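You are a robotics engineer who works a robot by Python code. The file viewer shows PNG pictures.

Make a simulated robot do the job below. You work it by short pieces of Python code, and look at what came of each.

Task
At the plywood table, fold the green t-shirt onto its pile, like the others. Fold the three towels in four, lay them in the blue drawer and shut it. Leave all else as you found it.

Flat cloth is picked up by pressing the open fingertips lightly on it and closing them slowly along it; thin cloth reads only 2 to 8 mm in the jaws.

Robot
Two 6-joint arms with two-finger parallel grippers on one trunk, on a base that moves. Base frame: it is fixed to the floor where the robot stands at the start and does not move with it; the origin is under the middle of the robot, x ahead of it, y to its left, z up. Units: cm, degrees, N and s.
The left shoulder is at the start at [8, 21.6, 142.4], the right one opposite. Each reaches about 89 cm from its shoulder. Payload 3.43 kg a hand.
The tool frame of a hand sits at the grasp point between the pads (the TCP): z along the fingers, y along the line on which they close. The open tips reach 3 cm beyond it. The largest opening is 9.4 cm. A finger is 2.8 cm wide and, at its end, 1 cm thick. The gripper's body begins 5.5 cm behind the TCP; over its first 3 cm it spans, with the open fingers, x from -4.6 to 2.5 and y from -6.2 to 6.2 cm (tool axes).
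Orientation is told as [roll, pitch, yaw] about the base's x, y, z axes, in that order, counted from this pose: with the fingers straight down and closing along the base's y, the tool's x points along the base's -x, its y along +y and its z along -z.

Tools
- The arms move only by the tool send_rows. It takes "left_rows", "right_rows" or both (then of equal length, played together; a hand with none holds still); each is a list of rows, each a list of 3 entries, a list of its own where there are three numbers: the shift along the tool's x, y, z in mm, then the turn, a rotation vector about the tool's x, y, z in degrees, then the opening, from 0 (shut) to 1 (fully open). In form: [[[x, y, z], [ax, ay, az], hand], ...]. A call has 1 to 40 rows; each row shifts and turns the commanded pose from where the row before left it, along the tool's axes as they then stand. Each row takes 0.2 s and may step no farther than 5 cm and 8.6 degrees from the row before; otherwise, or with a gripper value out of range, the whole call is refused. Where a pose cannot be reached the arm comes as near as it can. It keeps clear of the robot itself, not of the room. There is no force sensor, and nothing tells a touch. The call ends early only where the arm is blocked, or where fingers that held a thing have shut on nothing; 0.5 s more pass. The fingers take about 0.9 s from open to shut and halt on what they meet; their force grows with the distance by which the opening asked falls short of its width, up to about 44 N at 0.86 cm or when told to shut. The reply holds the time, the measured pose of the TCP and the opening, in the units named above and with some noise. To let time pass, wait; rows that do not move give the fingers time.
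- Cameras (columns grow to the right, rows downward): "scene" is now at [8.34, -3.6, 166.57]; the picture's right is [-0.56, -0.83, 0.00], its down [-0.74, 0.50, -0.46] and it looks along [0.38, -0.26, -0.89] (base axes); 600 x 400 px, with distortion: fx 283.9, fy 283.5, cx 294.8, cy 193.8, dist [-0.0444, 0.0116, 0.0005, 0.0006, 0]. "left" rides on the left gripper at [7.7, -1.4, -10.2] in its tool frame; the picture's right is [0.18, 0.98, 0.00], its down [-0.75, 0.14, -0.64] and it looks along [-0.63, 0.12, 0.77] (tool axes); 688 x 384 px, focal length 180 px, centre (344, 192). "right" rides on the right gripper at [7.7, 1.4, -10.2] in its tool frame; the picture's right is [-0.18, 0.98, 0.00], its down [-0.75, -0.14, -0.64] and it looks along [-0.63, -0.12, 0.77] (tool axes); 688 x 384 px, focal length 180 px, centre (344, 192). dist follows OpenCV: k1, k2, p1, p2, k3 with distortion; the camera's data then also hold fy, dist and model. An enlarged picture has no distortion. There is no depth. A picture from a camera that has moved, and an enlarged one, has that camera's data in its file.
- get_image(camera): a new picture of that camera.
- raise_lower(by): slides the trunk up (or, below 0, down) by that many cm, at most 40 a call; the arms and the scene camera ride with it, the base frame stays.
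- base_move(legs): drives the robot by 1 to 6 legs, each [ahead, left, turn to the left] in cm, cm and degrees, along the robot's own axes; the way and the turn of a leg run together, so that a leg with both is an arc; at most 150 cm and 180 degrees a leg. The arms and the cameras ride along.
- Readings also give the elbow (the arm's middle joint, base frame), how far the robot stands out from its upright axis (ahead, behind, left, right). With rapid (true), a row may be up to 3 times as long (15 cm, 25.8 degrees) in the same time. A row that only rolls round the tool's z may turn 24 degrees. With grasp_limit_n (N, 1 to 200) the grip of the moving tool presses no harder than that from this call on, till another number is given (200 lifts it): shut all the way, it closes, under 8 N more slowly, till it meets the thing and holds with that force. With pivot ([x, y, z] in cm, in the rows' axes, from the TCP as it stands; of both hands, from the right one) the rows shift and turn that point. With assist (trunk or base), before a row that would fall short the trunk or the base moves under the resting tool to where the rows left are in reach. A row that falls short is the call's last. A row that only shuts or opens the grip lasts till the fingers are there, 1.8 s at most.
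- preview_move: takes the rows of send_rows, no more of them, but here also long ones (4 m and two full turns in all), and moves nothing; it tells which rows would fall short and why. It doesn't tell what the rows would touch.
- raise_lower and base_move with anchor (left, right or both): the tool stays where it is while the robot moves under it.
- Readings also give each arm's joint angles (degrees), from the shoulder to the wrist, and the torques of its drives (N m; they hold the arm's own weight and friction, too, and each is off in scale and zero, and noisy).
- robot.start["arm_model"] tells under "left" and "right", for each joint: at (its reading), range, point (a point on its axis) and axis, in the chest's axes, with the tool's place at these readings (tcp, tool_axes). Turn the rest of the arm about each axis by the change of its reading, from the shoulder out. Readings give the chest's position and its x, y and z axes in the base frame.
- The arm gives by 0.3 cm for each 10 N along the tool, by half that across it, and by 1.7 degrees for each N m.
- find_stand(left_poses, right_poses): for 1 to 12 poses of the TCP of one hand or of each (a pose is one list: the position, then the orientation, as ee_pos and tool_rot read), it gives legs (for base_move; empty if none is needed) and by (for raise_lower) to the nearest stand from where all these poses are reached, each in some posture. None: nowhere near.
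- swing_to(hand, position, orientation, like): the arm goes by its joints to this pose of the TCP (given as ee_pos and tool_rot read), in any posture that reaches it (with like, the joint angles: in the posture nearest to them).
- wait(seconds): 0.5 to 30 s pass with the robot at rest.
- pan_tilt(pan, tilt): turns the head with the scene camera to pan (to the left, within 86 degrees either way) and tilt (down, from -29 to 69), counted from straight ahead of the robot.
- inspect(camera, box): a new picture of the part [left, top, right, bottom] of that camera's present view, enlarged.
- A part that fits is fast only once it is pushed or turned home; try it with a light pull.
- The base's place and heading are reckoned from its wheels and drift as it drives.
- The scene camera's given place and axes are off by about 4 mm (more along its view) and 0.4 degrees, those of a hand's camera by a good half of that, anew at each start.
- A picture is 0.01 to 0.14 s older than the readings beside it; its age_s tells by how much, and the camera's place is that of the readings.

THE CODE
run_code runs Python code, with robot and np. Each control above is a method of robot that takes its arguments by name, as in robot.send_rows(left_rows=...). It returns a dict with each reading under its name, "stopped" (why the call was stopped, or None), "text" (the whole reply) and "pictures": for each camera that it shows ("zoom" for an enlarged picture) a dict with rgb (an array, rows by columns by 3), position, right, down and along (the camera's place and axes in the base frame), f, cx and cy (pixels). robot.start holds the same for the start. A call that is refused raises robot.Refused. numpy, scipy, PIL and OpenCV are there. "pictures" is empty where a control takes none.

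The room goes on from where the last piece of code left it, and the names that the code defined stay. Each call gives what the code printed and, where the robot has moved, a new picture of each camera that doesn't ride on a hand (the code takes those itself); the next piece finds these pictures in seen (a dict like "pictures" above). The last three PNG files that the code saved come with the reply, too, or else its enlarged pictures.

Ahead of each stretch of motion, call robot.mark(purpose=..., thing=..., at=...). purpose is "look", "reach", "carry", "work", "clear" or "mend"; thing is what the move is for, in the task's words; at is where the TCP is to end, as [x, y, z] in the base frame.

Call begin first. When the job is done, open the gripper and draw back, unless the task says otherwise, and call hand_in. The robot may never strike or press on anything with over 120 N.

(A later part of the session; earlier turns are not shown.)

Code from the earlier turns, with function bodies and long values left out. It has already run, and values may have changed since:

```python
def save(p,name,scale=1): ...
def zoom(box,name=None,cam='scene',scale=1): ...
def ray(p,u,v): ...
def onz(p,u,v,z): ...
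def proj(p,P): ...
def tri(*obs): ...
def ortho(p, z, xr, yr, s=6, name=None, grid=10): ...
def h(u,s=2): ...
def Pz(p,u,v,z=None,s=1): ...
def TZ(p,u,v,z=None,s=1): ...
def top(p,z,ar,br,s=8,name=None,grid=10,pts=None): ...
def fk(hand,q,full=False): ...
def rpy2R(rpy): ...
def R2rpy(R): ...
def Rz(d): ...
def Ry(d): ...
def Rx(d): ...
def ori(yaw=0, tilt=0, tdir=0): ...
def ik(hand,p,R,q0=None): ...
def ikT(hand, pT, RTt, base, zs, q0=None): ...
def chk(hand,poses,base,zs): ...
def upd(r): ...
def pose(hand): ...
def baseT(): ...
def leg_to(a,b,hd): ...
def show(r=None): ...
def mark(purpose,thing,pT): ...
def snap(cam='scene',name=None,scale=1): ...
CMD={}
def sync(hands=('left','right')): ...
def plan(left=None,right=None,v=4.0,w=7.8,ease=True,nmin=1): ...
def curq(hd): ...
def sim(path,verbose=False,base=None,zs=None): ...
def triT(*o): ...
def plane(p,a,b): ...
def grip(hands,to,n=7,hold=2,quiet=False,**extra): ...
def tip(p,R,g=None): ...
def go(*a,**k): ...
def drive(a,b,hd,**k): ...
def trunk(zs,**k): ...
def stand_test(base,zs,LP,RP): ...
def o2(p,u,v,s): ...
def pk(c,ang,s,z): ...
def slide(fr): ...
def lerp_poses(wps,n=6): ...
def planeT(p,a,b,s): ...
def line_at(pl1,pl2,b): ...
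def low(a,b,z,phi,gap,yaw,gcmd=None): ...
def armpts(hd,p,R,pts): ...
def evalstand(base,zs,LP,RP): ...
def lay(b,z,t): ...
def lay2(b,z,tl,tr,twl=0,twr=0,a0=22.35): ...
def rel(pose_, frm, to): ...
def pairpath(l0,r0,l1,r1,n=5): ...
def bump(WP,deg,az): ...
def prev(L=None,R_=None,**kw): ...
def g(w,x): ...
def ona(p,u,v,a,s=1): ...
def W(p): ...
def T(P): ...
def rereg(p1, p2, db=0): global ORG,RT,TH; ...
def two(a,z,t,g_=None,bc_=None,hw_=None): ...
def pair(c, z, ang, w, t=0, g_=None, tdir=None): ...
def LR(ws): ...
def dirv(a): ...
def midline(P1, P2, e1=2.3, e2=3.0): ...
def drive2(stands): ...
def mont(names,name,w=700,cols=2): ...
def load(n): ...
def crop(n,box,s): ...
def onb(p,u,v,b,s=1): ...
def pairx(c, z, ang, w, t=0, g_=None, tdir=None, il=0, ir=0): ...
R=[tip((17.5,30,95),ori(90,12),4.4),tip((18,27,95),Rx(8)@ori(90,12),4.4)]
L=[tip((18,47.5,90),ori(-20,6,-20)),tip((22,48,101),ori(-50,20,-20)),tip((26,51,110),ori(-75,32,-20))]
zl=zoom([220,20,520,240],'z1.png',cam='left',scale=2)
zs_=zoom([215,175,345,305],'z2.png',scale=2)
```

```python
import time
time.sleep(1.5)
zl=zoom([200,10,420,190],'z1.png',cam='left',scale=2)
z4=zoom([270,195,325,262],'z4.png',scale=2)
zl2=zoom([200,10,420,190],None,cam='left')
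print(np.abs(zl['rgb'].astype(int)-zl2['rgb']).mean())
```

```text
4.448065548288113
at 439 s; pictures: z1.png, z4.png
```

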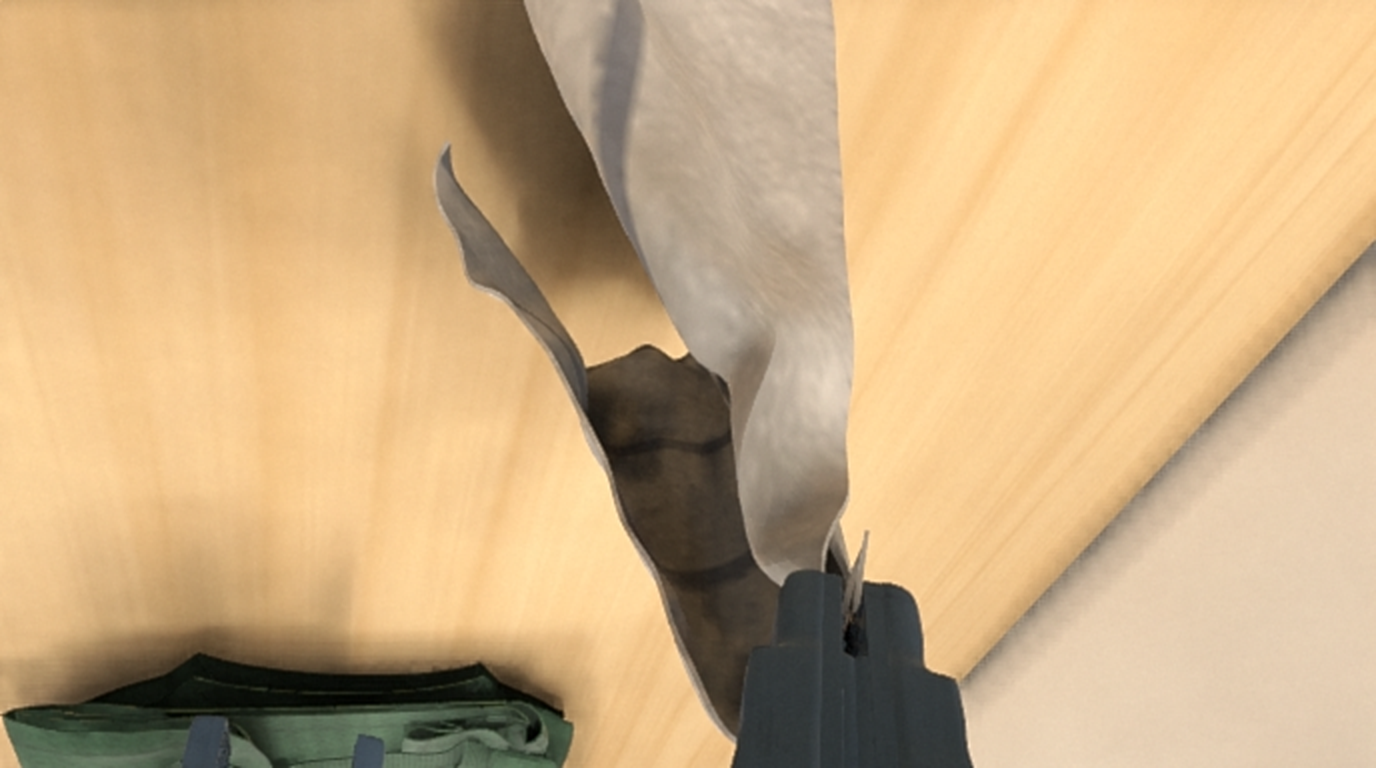

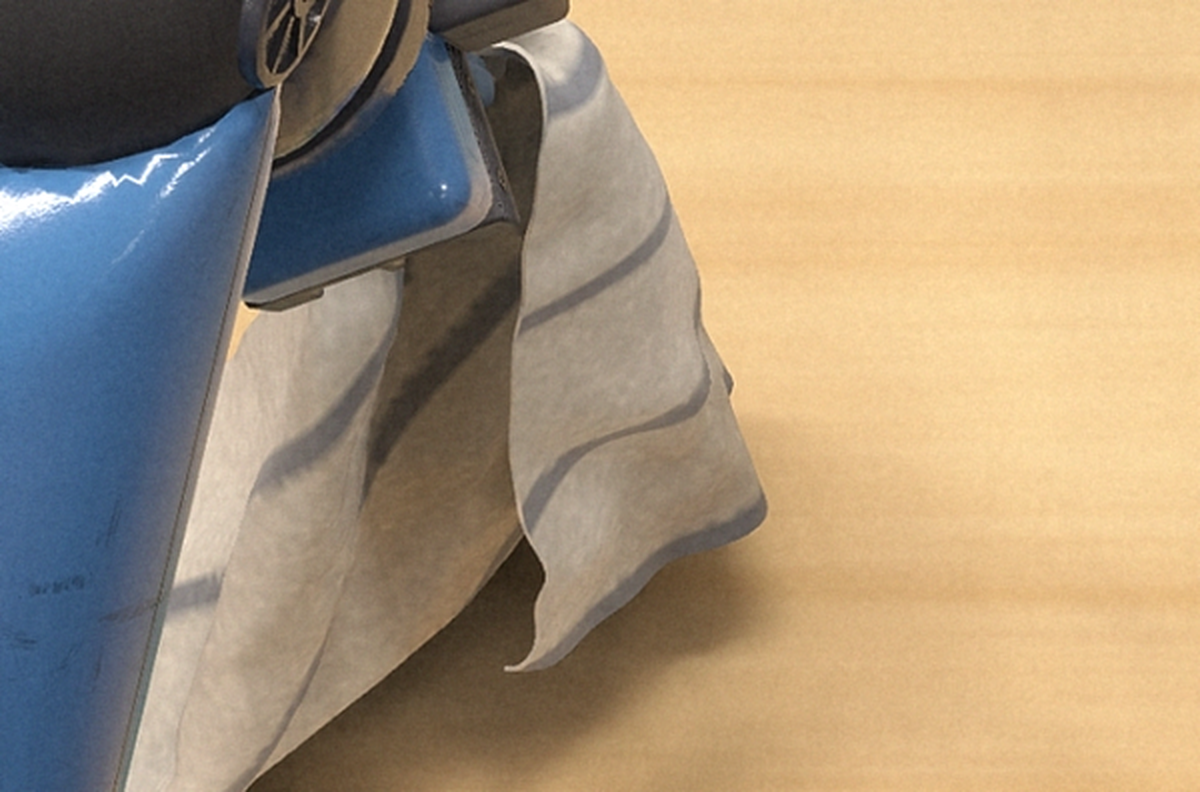

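```python
print('corner',triT(o2(zl,449,144,2),o2(z4,505,669,2)))
print('hem kink',triT(o2(zl,470,283,2),o2(z4,546,575,2)))
print('stripe1 hem',triT(o2(zl,506,300,2),o2(z4,524,525,2)))
print('stripe2 hem',triT(o2(zl,603,455,2),o2(z4,519,326,2)))
print('stripe3 hem',triT(o2(zl,660,580,2),o2(z4,548,110,2)))
for q in ((560,655),(600,620),(660,565),(700,550),(765,515)):
    print(q,[ (np.round(triT(o2(zl,*p,2),o2(z4,*q,2))[0],1).tolist(),triT(o2(zl,*p,2),o2(z4,*q,2))[1][0]) for p in ((460,190),(520,262),(580,355))])
```

```text
corner (array([22.31, 49.52, 89.43]), [0.21, 0.21])
hem kink (array([22.11, 48.48, 94.8 ]), [0.24, 0.24])
stripe1 hem (array([22.69, 48.99, 96.18]), [0.23, 0.23])
stripe2 hem (array([ 23.89,  49.14, 102.51]), [0.06, 0.06])
stripe3 hem (array([ 25.38,  48.56, 106.66]), [1.22, 1.22])
(560, 655) [([22.9, 48.2, 88.9], 0.16), ([23.6, 47.7, 89.8], 1.3), ([23.3, 47.7, 93.6], 2.65)]
(600, 620) [([23.5, 47.5, 88.4], 0.49), ([24.4, 46.9, 88.8], 0.7), ([24.3, 46.8, 92.2], 2.14)]
(660, 565) [([24.3, 46.6, 88.1], 1.5), ([25.7, 45.8, 87.6], 0.27), ([25.9, 45.3, 90.3], 1.3)]
(700, 550) [([24.8, 45.8, 87.2], 1.97), ([26.4, 44.8, 86.3], 0.69), ([26.8, 44.3, 88.7], 0.98)]
(765, 515) [([25.6, 44.7, 86.4], 2.86), ([27.6, 43.4, 84.6], 1.53), ([28.4, 42.6, 86.3], 0.29)]
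at 439 s; pictures: none, as the robot has not moved
```

```python
l0=(CMD['left'][0],CMD['left'][1])
for az in (-15,0,10):
  for t in (50,60,70):
    Rg=ori(az,t,az); p=np.array([22.6,48.6,91.0])+1.9*Rg[:,2]
    R=[tip(p-7*Rg[:,2],Rg),tip(p,Rg)]
    r_=evalstand(baseT(),140.3,[l0]*2,R); print(az,t,r_[0],r_[1],r_[2][0][6:],r_[2][1][6:])
```

```text
-15 50 0.0 -1.0 [-54.  -2. 108. -46. -85.  63.] [-46.   1.  97. -44. -73.  64.]
-15 60 0.0 -0.5 [-59.  -4. 103. -57. -80.  73.] [-49.  -0.  93. -56. -69.  74.]
-15 70 0.0 0.7 [-62.  -4.  96. -69. -78.  84.] [-52.  -1.  87. -70. -66.  85.]
0 50 0.0 4.0 [-49.  -9. 116. -37. -72.  48.] [-42.  -4. 102. -35. -61.  48.]
0 60 0.0 5.2 [-53. -13. 112. -50. -63.  61.] [-44.  -6.  99. -48. -53.  59.]
0 70 0.0 6.7 [-57. -15. 105. -66. -58.  77.] [-46.  -7.  94. -66. -47.  75.]
10 50 0.0 7.6 [-43. -13. 119. -27. -63.  35.] [-38.  -6. 105. -25. -54.  33.]
10 60 0.0 9.3 [-46. -18. 115. -40. -51.  48.] [-39.  -9. 102. -38. -43.  45.]
10 70 0.0 11.1 [-49. -20. 109. -60. -42.  68.] [-41. -11.  97. -58. -34.  65.]
at 439 s; pictures: none, as the robot has not moved
```

```python
Rg=ori(5,60,5); pc=np.array([22.6,48.2,91.2]); dg=Rg[:,2]
R=[tip((15,36,96),ori(50,35,10),6),tip(pc-4*dg,Rg,7)]
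go(None,R,dry=True)
print(evalstand(baseT(),140.3,[l0]*2,R)[:2])
mark('mend','grey towel',R[-1][0])
go(None,R)
zr=zoom([220,60,500,217],'z3.png',cam='right',scale=2)
zl=zoom([160,0,420,190],'z1.png',cam='left',scale=2)
```

```text
right rows 13 worst 0.00 qmin [ -48.  -22.  112.  -45. -110.  -90.] qmax [  5.  -0. 135.  10. -55.  54.] max dq 15.0 elbow zmin 104 amax -16
preview: every row is in reach
(np.float64(0.0), np.float64(7.7))
right at [16.61 47.67 94.62] off [ 0.05  0.   -0.08] rot off 0.3 gap 6.95 tq [0.72, 5.49, 0.25, 9.85, -0.51, 1.02, -0.09]
at 442 s; pictures: scene, z3.png, z1.png
```

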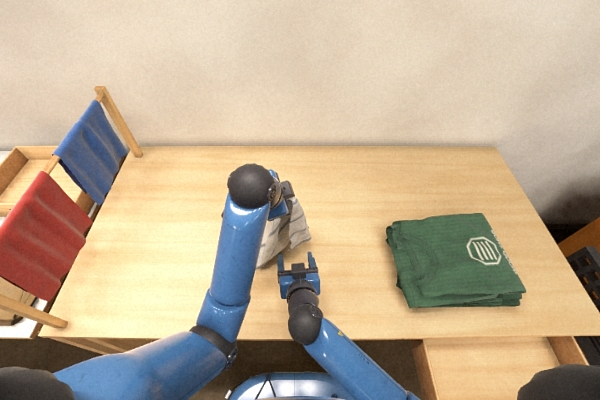

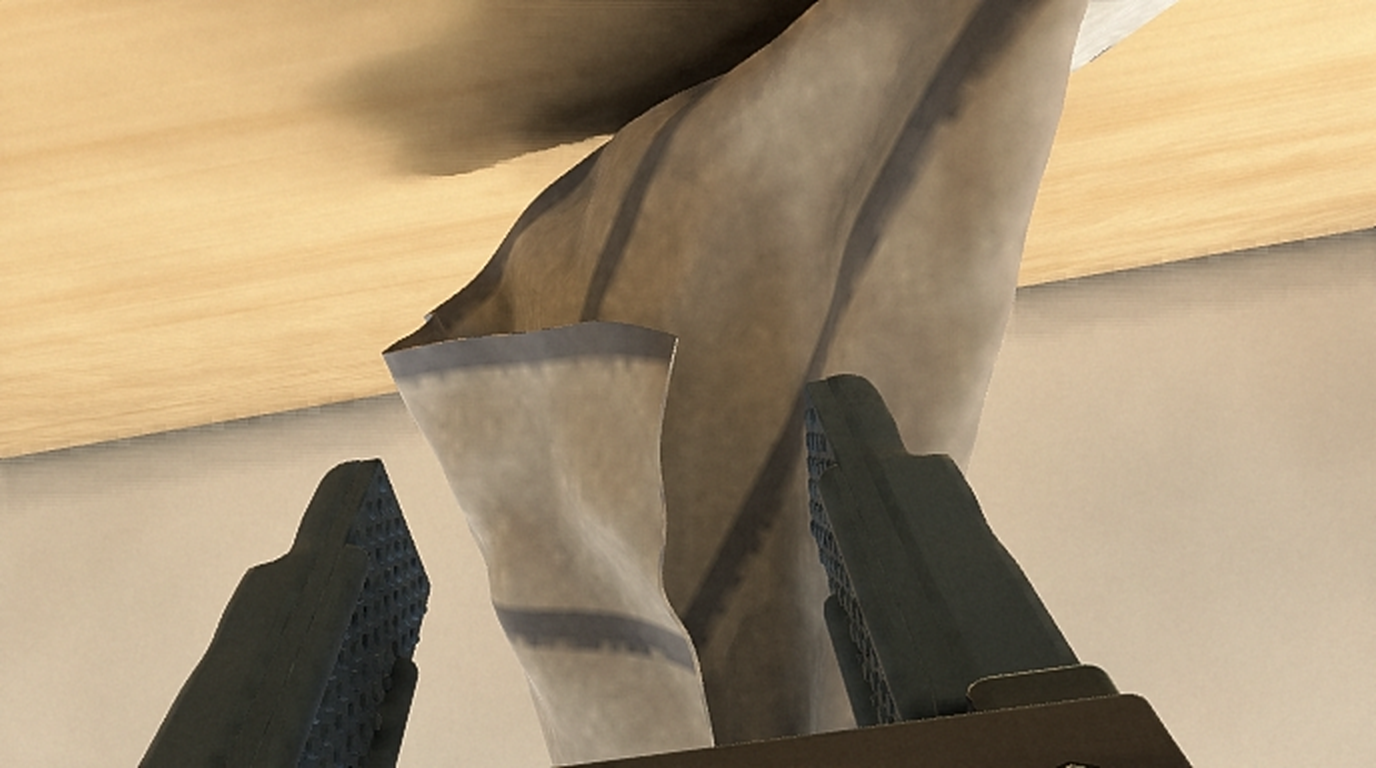

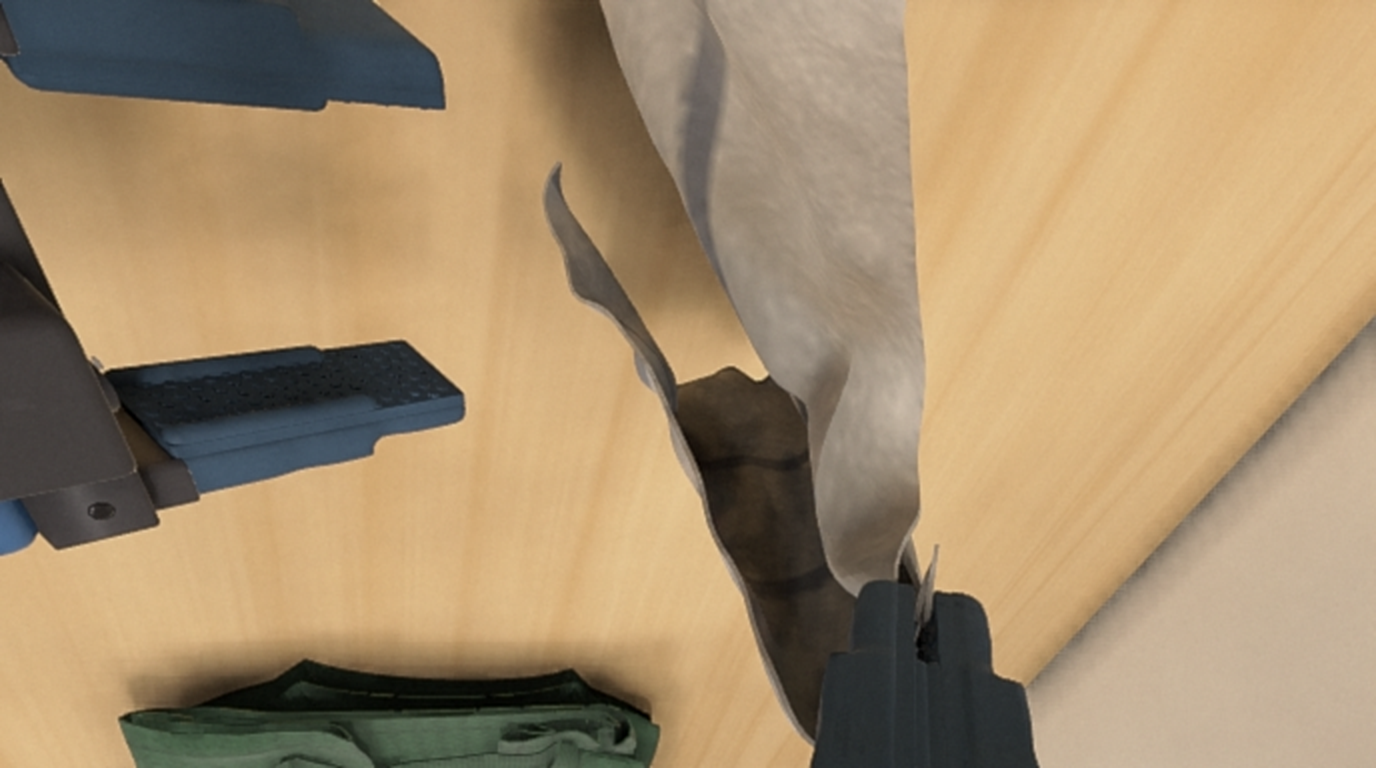

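```python
print('corner',triT(o2(zl,560,162,2),o2(zr,678,338,2)))
print('hem kink',triT(o2(zl,575,295,2),o2(zr,663,585,2)))
print('stripe1',triT(o2(zl,608,313,2),o2(zr,692,655,2)))
print('side',triT(o2(zl,677,385,2),o2(zr,384,353,2)))
```

```text
corner (array([22.81, 49.97, 90.02]), [0.16, 0.16])
hem kink (array([22.54, 48.81, 94.99]), [0.08, 0.08])
stripe1 (array([23.02, 49.3 , 96.63]), [0.16, 0.16])
side (array([28.55, 42.84, 88.11]), [0.33, 0.33])
at 442 s; pictures: none, as the robot has not moved
```

```python
pc=np.array([22.7,48.4,91.9])
R=[tip(pc+2.7*dg,Rg,7)]
mark('mend','grey towel',R[-1][0])
go(None,R,v=2.5)
grip(['right'],0,n=9,hold=1)
zr=zoom([250,90,450,202],'z3.png',cam='right',scale=2)
zl=zoom([160,0,420,190],'z1.png',cam='left',scale=2)
```

```text
right at [22.54 48.34 91.94] off [ 0.1  -0.04 -0.11] rot off 0.4 gap 6.95 tq [0.34, 7.41, 0.21, 10.53, -0.42, 1.0, -0.1]
{'right': (0.62, array([ 0.07, -0.05, -0.12]))} t 451.5
at 452 s; pictures: scene, z3.png, z1.png
```

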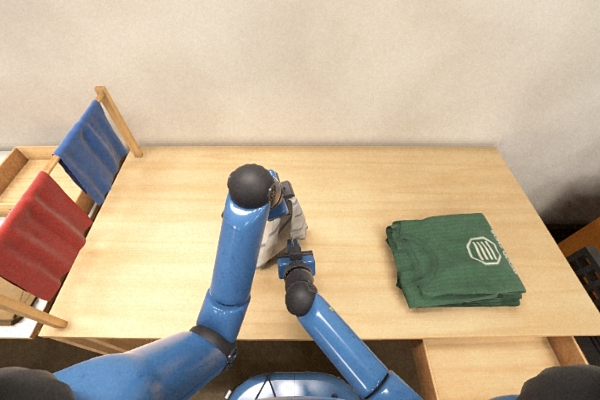

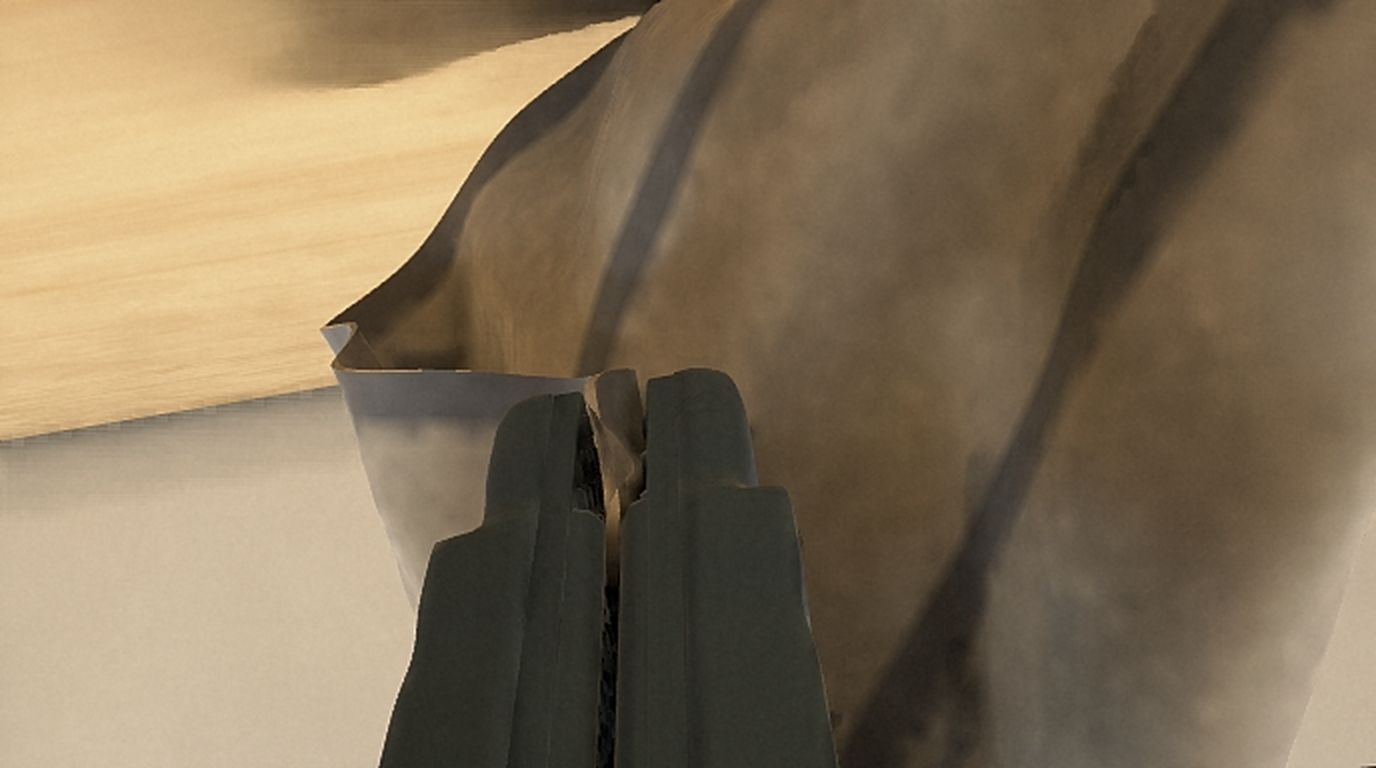

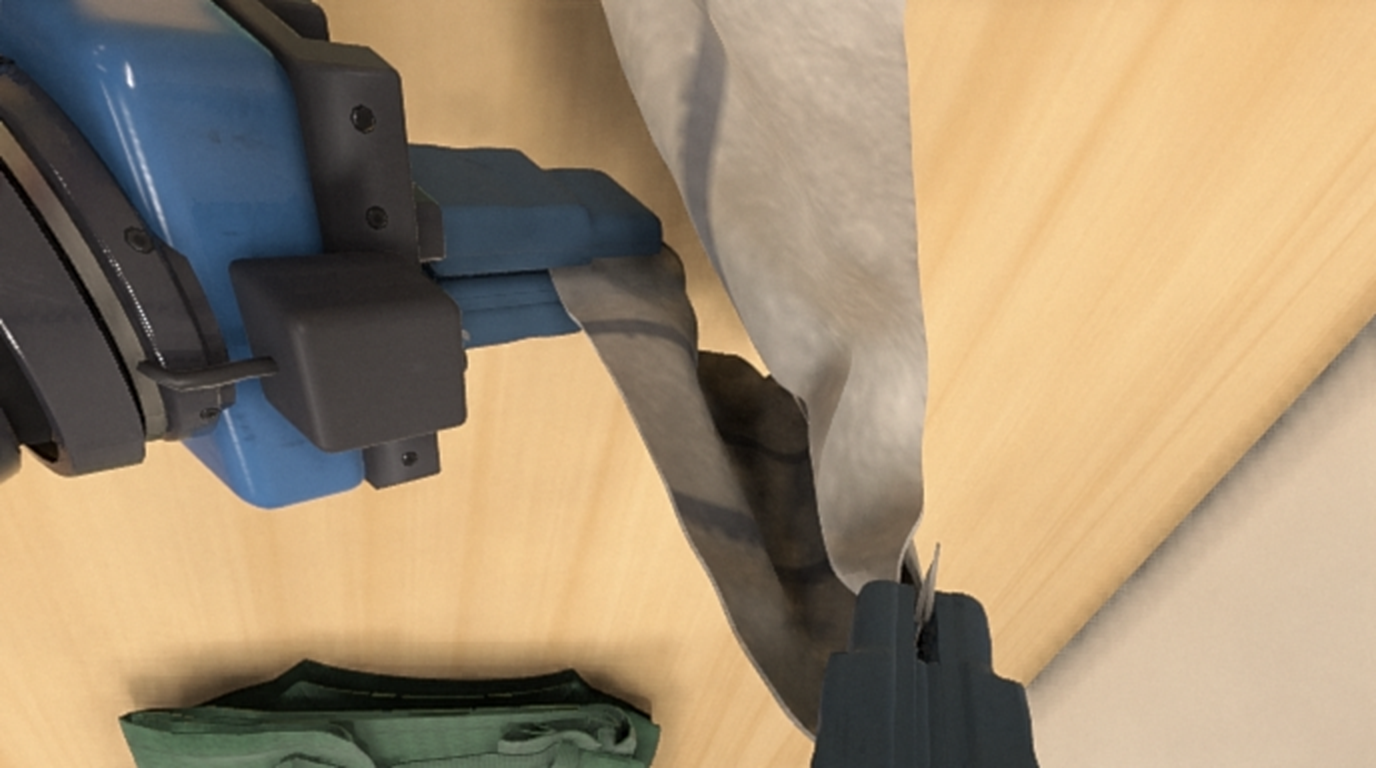

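```python
B=baseT()
for zs in (145,150.5):
  for a_ in (16,20,26):
    for t in (40,50,60):
        w=pairx((a_,46),126.5,100,11.5,t,tdir=0); r_=evalstand(B,zs,[w[0]],[w[1]]); print(zs,a_,t,r_[0],r_[1],r_[2][0])
```

```text
145 16 40 7.8 7.7 [ -40.   11.  147.  -37. -115.  -67.  -23.   13.  147.  -19. -115.  -93.]
145 16 50 6.6 4.8 [ -45.   13.  147.  -45. -115.  -67.  -26.   15.  147.  -25. -115.  -94.]
145 16 60 6.8 2.5 [ -51.    7.  147.  -53. -106.  -61.  -31.    8.  147.  -32. -102.  -89.]
145 20 40 5.7 11.9 [ -32.   13.  147.  -28. -115.  -69.  -18.   15.  147.  -14. -115.  -94.]
145 20 50 3.9 9.6 [ -36.   15.  147.  -35. -115.  -70.  -20.   17.  147.  -18. -115.  -95.]
145 20 60 4.6 7.4 [ -41.    9.  147.  -41. -104.  -65.  -23.   10.  147.  -22. -100.  -92.]
145 26 40 3.9 13.8 [ -25.   19.  142.  -20. -115.  -71.  -15.   24.  136.  -11. -115.  -95.]
145 26 50 0.2 13.8 [ -27.   19.  145.  -23. -115.  -72.  -16.   21.  140.  -12. -112.  -95.]
145 26 60 0.4 13.4 [ -29.   11.  147.  -27. -101.  -69.  -17.   13.  144.  -14.  -97.  -94.]
150.5 16 40 4.8 9.7 [ -38.    5.  147.  -31. -115.  -63.  -21.    8.  147.  -16. -115.  -91.]
150.5 16 50 4.9 6.8 [ -44.    3.  147.  -40. -110.  -60.  -25.    4.  147.  -22. -106.  -89.]
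150.5 16 60 4.7 6.9 [-50.  -9. 147. -48. -92. -49. -30.  -8. 147. -28. -83. -81.]
150.5 20 40 2.3 13.1 [ -31.    8.  147.  -23. -115.  -66.  -18.   11.  145.  -12. -115.  -93.]
150.5 20 50 2.5 11.2 [ -35.    5.  147.  -30. -108.  -64.  -20.    6.  147.  -15. -105.  -91.]
150.5 20 60 2.7 10.8 [-40.  -5. 147. -37. -90. -56. -22.  -3. 147. -19. -86. -87.]
150.5 26 40 0.8 13.9 [ -24.   15.  140.  -18. -115.  -68.  -15.   20.  134.  -10. -114.  -93.]
150.5 26 50 0.0 13.8 [ -27.    9.  143.  -21. -104.  -67.  -16.   12.  138.  -12. -101.  -92.]
150.5 26 60 0.0 13.8 [-29.   1. 144. -26. -89. -63. -17.   4. 140. -14. -85. -91.]
at 452 s; pictures: none, as the robot has not moved
```

```python
w=pairx((23,47.5),107,89.1,11.2,28,tdir=0)
L=[tip((25,54,109),ori(-80,31,-12)),tip((24,57,108),ori(-86,30,-5)),w[0]]
R=[tip((23.5,43,96),ori(35,52,5)),tip((23,38.5,102),ori(65,40,3)),w[1]]
print(evalstand(baseT(),140.3,L,R)[:2])
mark('mend','grey towel',(22,47.5,110))
go(L,R,v=3.2)
zs_=zoom([225,165,375,300],'z2.png',scale=2)
zl=zoom([220,20,520,240],'z1.png',cam='left',scale=2)
zr=zoom([168,20,468,240],'z3.png',cam='right',scale=2)
```

```text
(np.float64(0.0), np.float64(9.8))
left at [ 21.91  58.71 109.61] off [ 0.14  0.02 -0.04] rot off 0.4 gap 0.25 tq [0.77, 11.68, 0.52, 5.54, -0.39, 0.41, 0.06]
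right at [ 21.57  36.39 109.6 ] off [ 0.15  0.09 -0.05] rot off 0.2 gap 0.62 tq [0.13, 10.17, 0.22, 7.33, -0.23, 0.88, -0.05]
at 456 s; pictures: scene, z2.png, z1.png, z3.png
```

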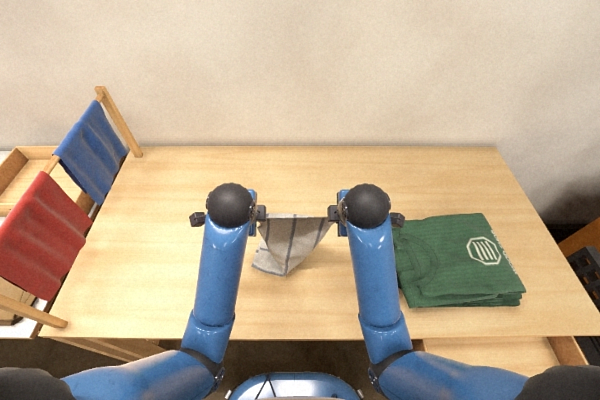

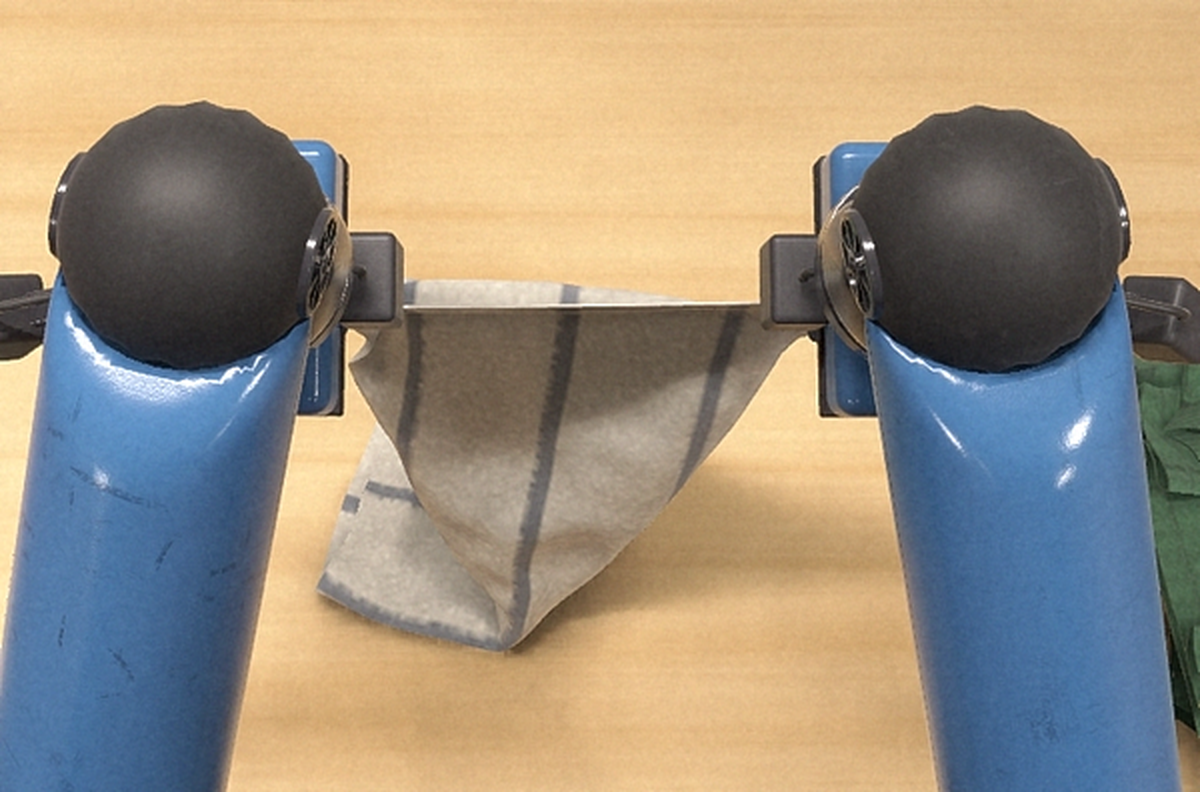

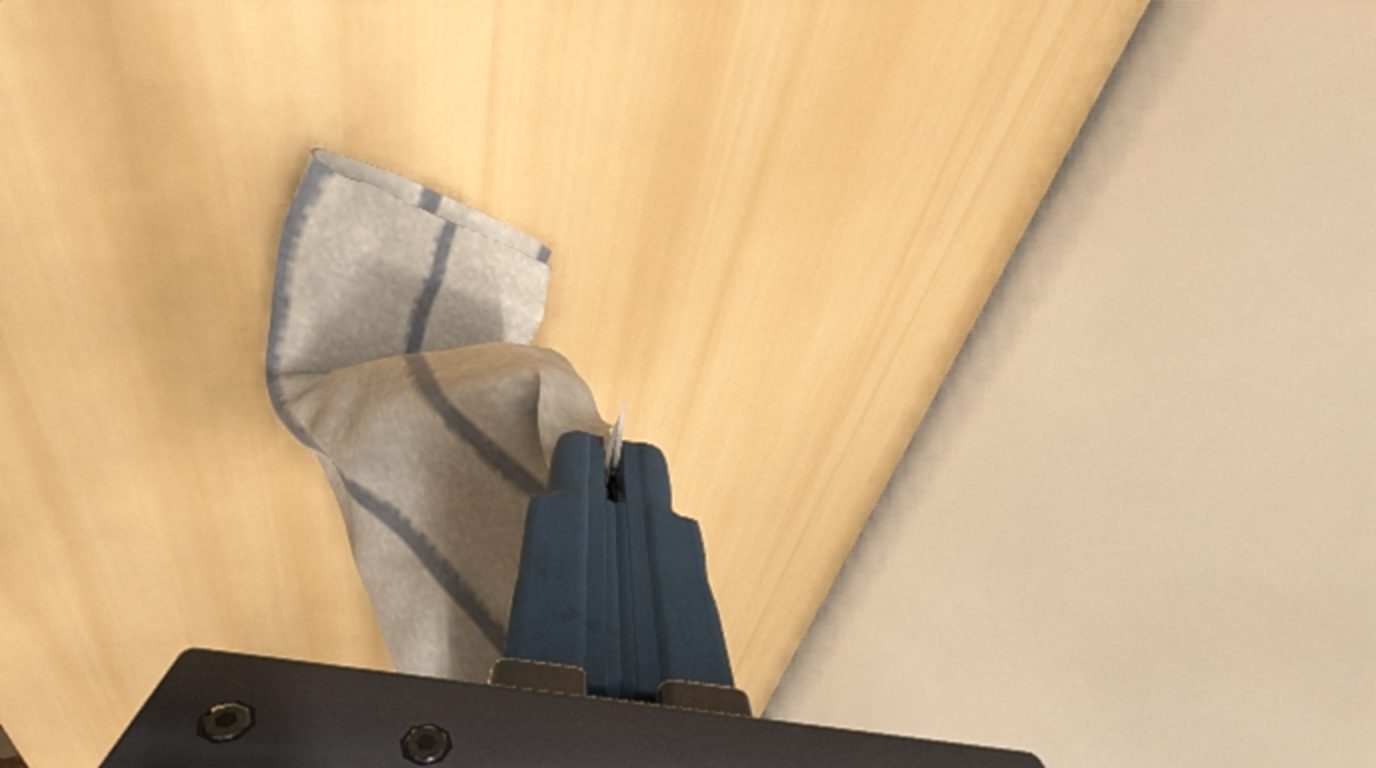

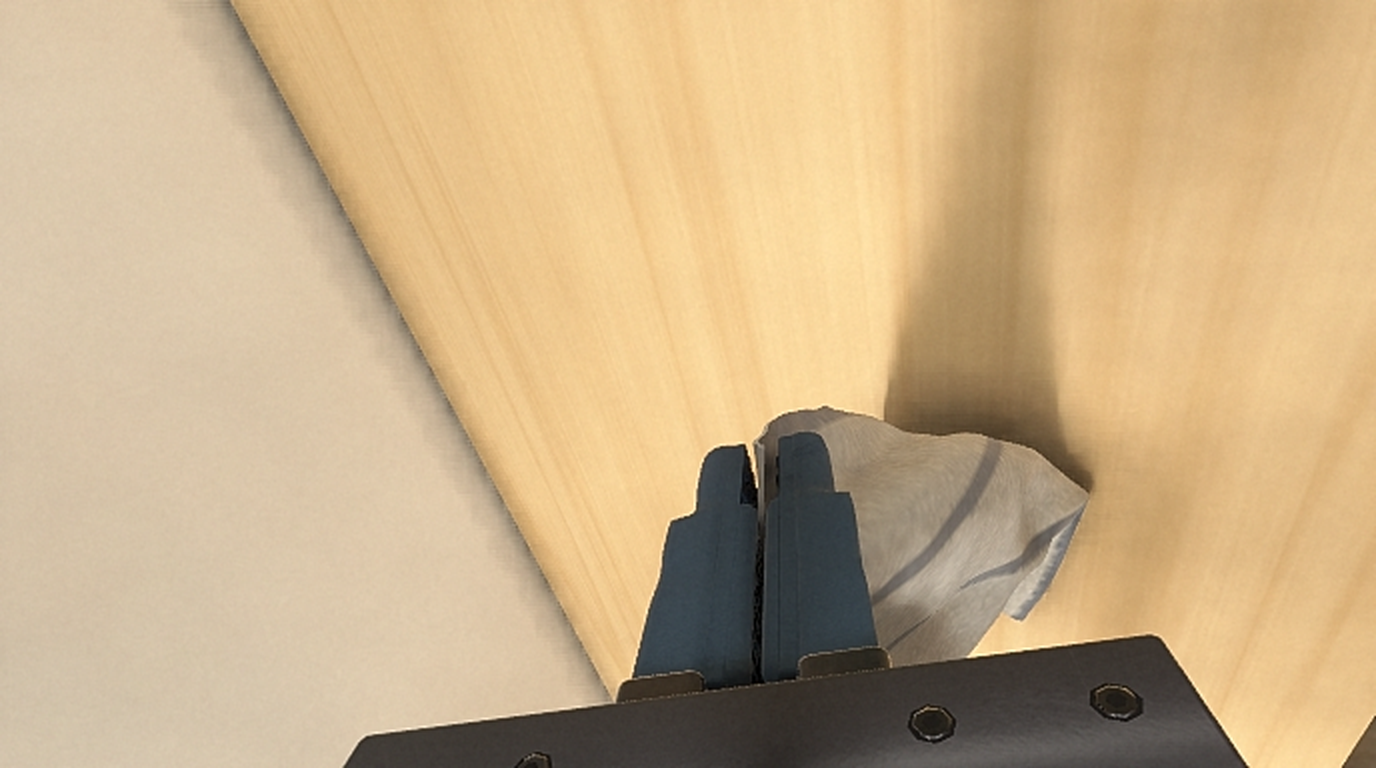

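```python
mark('mend','grey towel',(-9,47.5,110))
drive(-58,48.8,-0.5)
time.sleep(1.5)
zs_=zoom([225,195,375,315],'z2.png',scale=2)
zl=zoom([220,20,520,240],'z1.png',cam='left',scale=2)
zr=zoom([168,20,468,240],'z3.png',cam='right',scale=2)
```

```text
base [-56.7  48.8   0.3]
at 461 s; pictures: scene, z2.png, z1.png, z3.png
```

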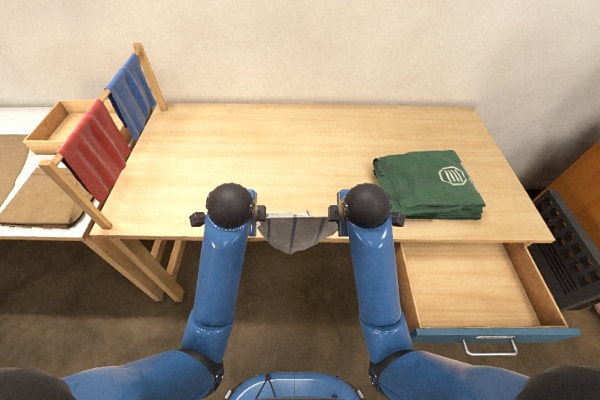

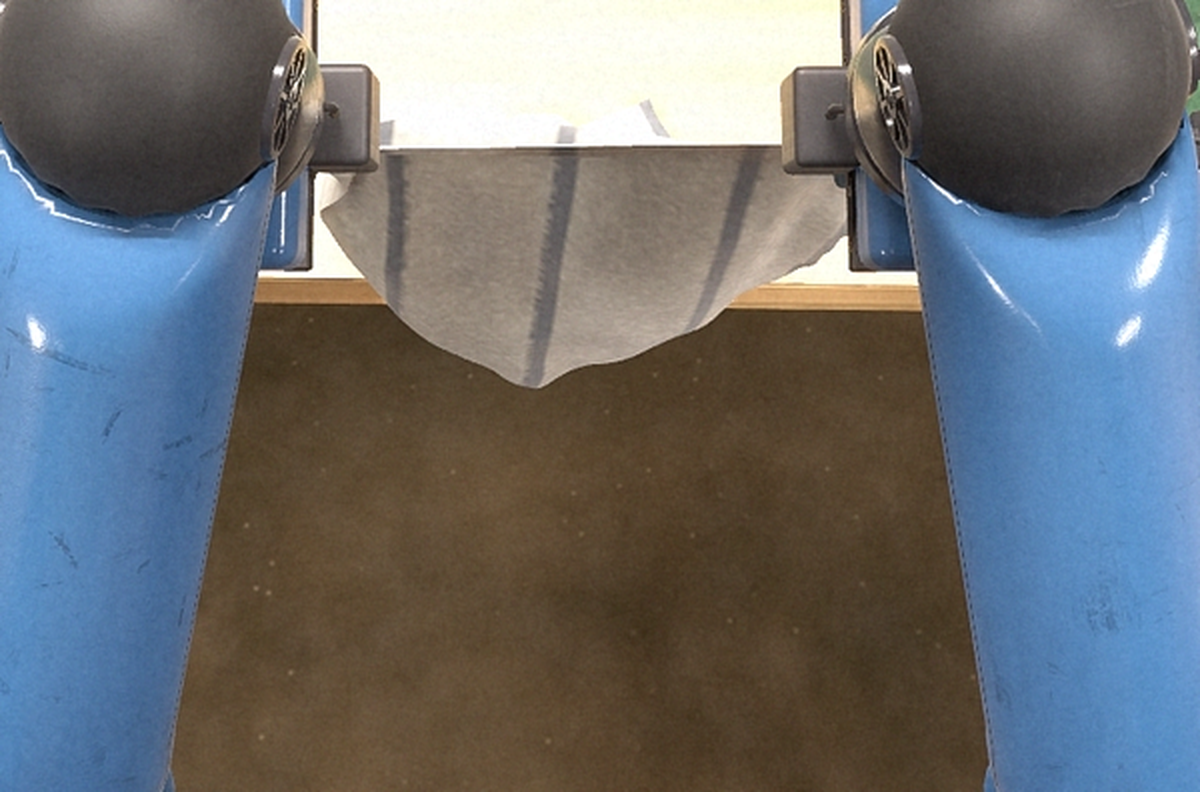

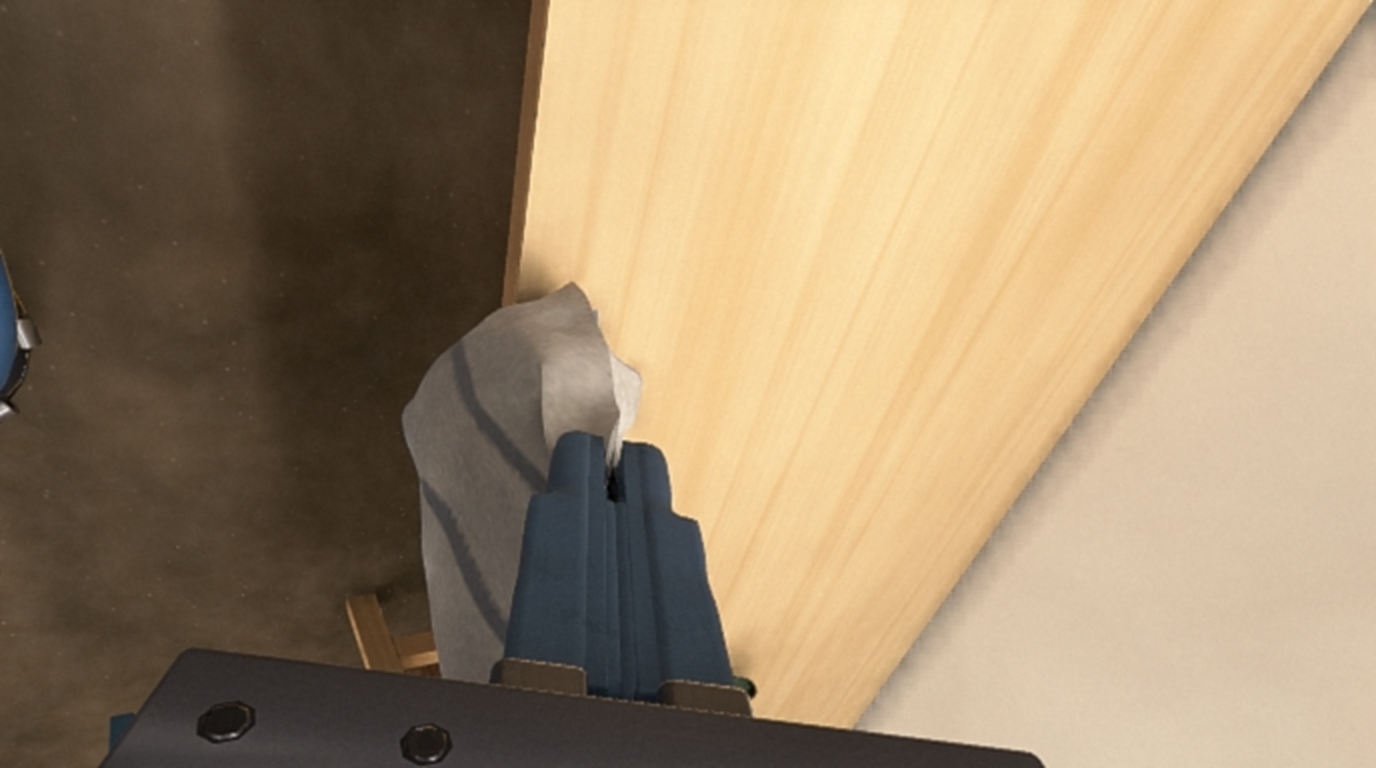

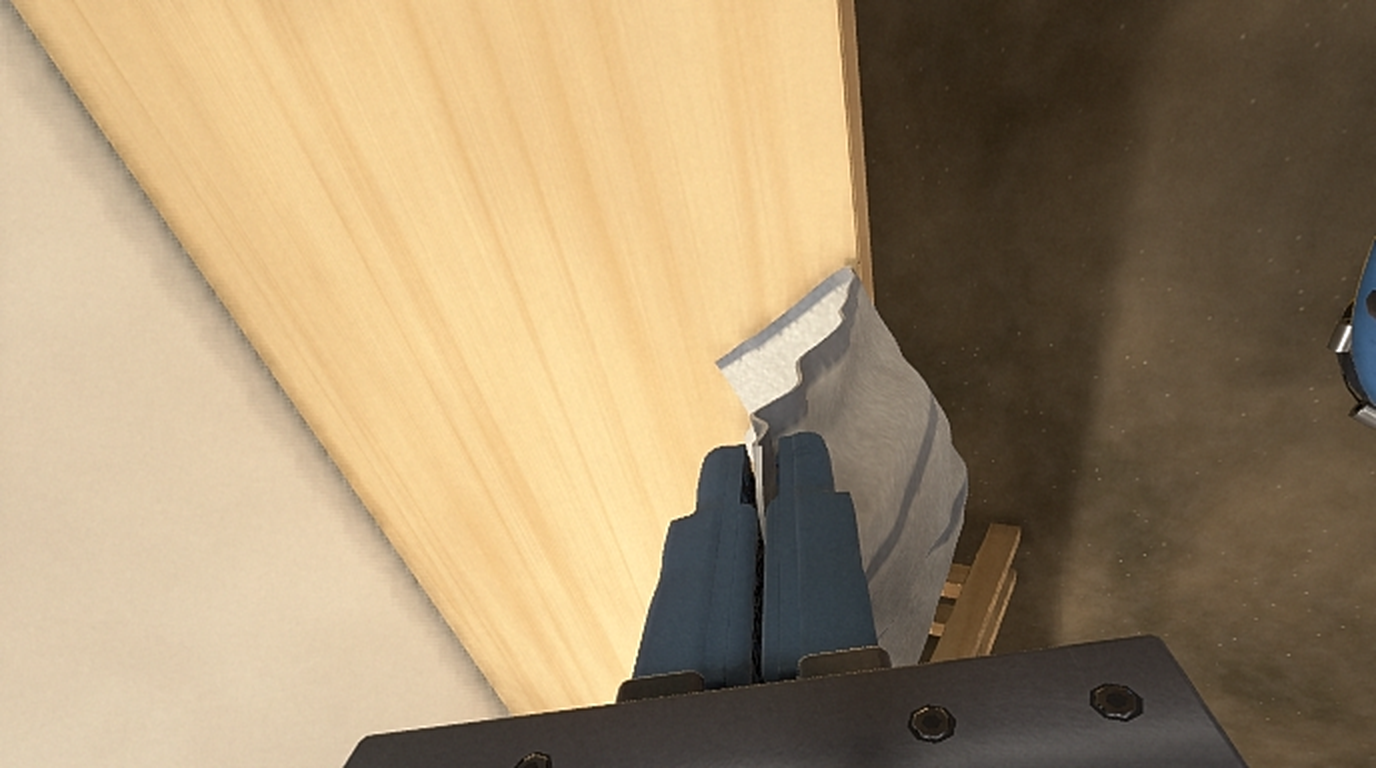

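```python
w=pairx((-18,48.5),107,90.3,11.2,38,tdir=0)
print(evalstand(baseT(),140.3,[w[0]],[w[1]]))
mark('mend','grey towel',(-19,48.5,110))
go([w[0]],[w[1]],v=3.5)
time.sleep(2)
zs_=zoom([225,205,375,325],'z2.png',scale=2)
zl=zoom([200,0,520,240],'z1.png',cam='left',scale=2)
zr=zoom([168,0,488,240],'z3.png',cam='right',scale=2)
```

```text
(np.float64(2.4), np.float64(10.0), [array([ -35.,  -11.,  147.,  -22., -104.,  -66.,  -33.,  -11.,  147.,
        -22., -104.,  -68.])])
Traceback (most recent call last):
  File "code171", line 4, in <module>
    go([w[0]],[w[1]],v=3.5)
    ~~^^^^^^^^^^^^^^^^^^^^^
  File "code19", line 7, in go
    with contextlib.redirect_stdout(buf): r=_go2(*a,**k)
                                            ~~~~^^^^^^^^
  File "code17", line 13, in go
    if 'every row is in reach' not in t and not force: raise RuntimeError('preview: '+t)
                                                       ^^^^^^^^^^^^^^^^^^^^^^^^^^^^^^^^^
RuntimeError: preview: left hand would fall short: row 4, 5 (row 4: joint 3 at its end (1 is at the shoulder); short by 1.6 cm and 1.0 degrees; the last pose is in reach with the trunk moved by 5.0 cm; with assist the robot looks for a place from which the rows are in reach)
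right hand would fall short: row 4, 5 (row 4: joint 3 at its end (1 is at the shoulder); short by 2.0 cm and 2.0 degrees; the last pose is in reach with the trunk moved by 5.0 cm; with assist the robot looks for a place from which the rows are in reach)
at 461 s; pictures: scene
```

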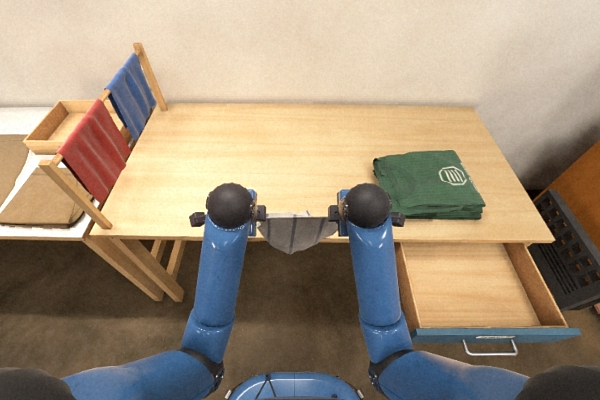

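```python
w=pairx((-18,48.5),98,90.3,11.2,22,tdir=0)
print(evalstand(baseT(),140.3,[w[0]],[w[1]]))
mark('mend','grey towel',(-19,48.5,101))
go([w[0]],[w[1]],v=3.5)
time.sleep(2)
zs_=zoom([225,215,375,335],'z2.png',scale=2)
zl=zoom([200,0,520,240],'z1.png',cam='left',scale=2)
zr=zoom([168,0,488,240],'z3.png',cam='right',scale=2)
```

```text
(np.float64(0.0), np.float64(13.2), [array([ -26.,  -11.,  137.,  -10., -106.,  -68.,  -24.,  -12.,  138.,
         -9., -106.,  -70.])])
left at [-19.03  59.7  100.77] off [ 0.15  0.   -0.01] rot off 0.3 gap 0.25 tq [1.36, 6.15, 0.68, 6.0, -0.31, 0.19, 0.05]
right at [-18.94  37.34 100.77] off [ 0.12  0.04 -0.01] rot off 0.3 gap 0.62 tq [0.92, 5.12, 0.28, 8.44, -0.2, 0.38, -0.14]
at 466 s; pictures: scene, z2.png, z1.png, z3.png
```

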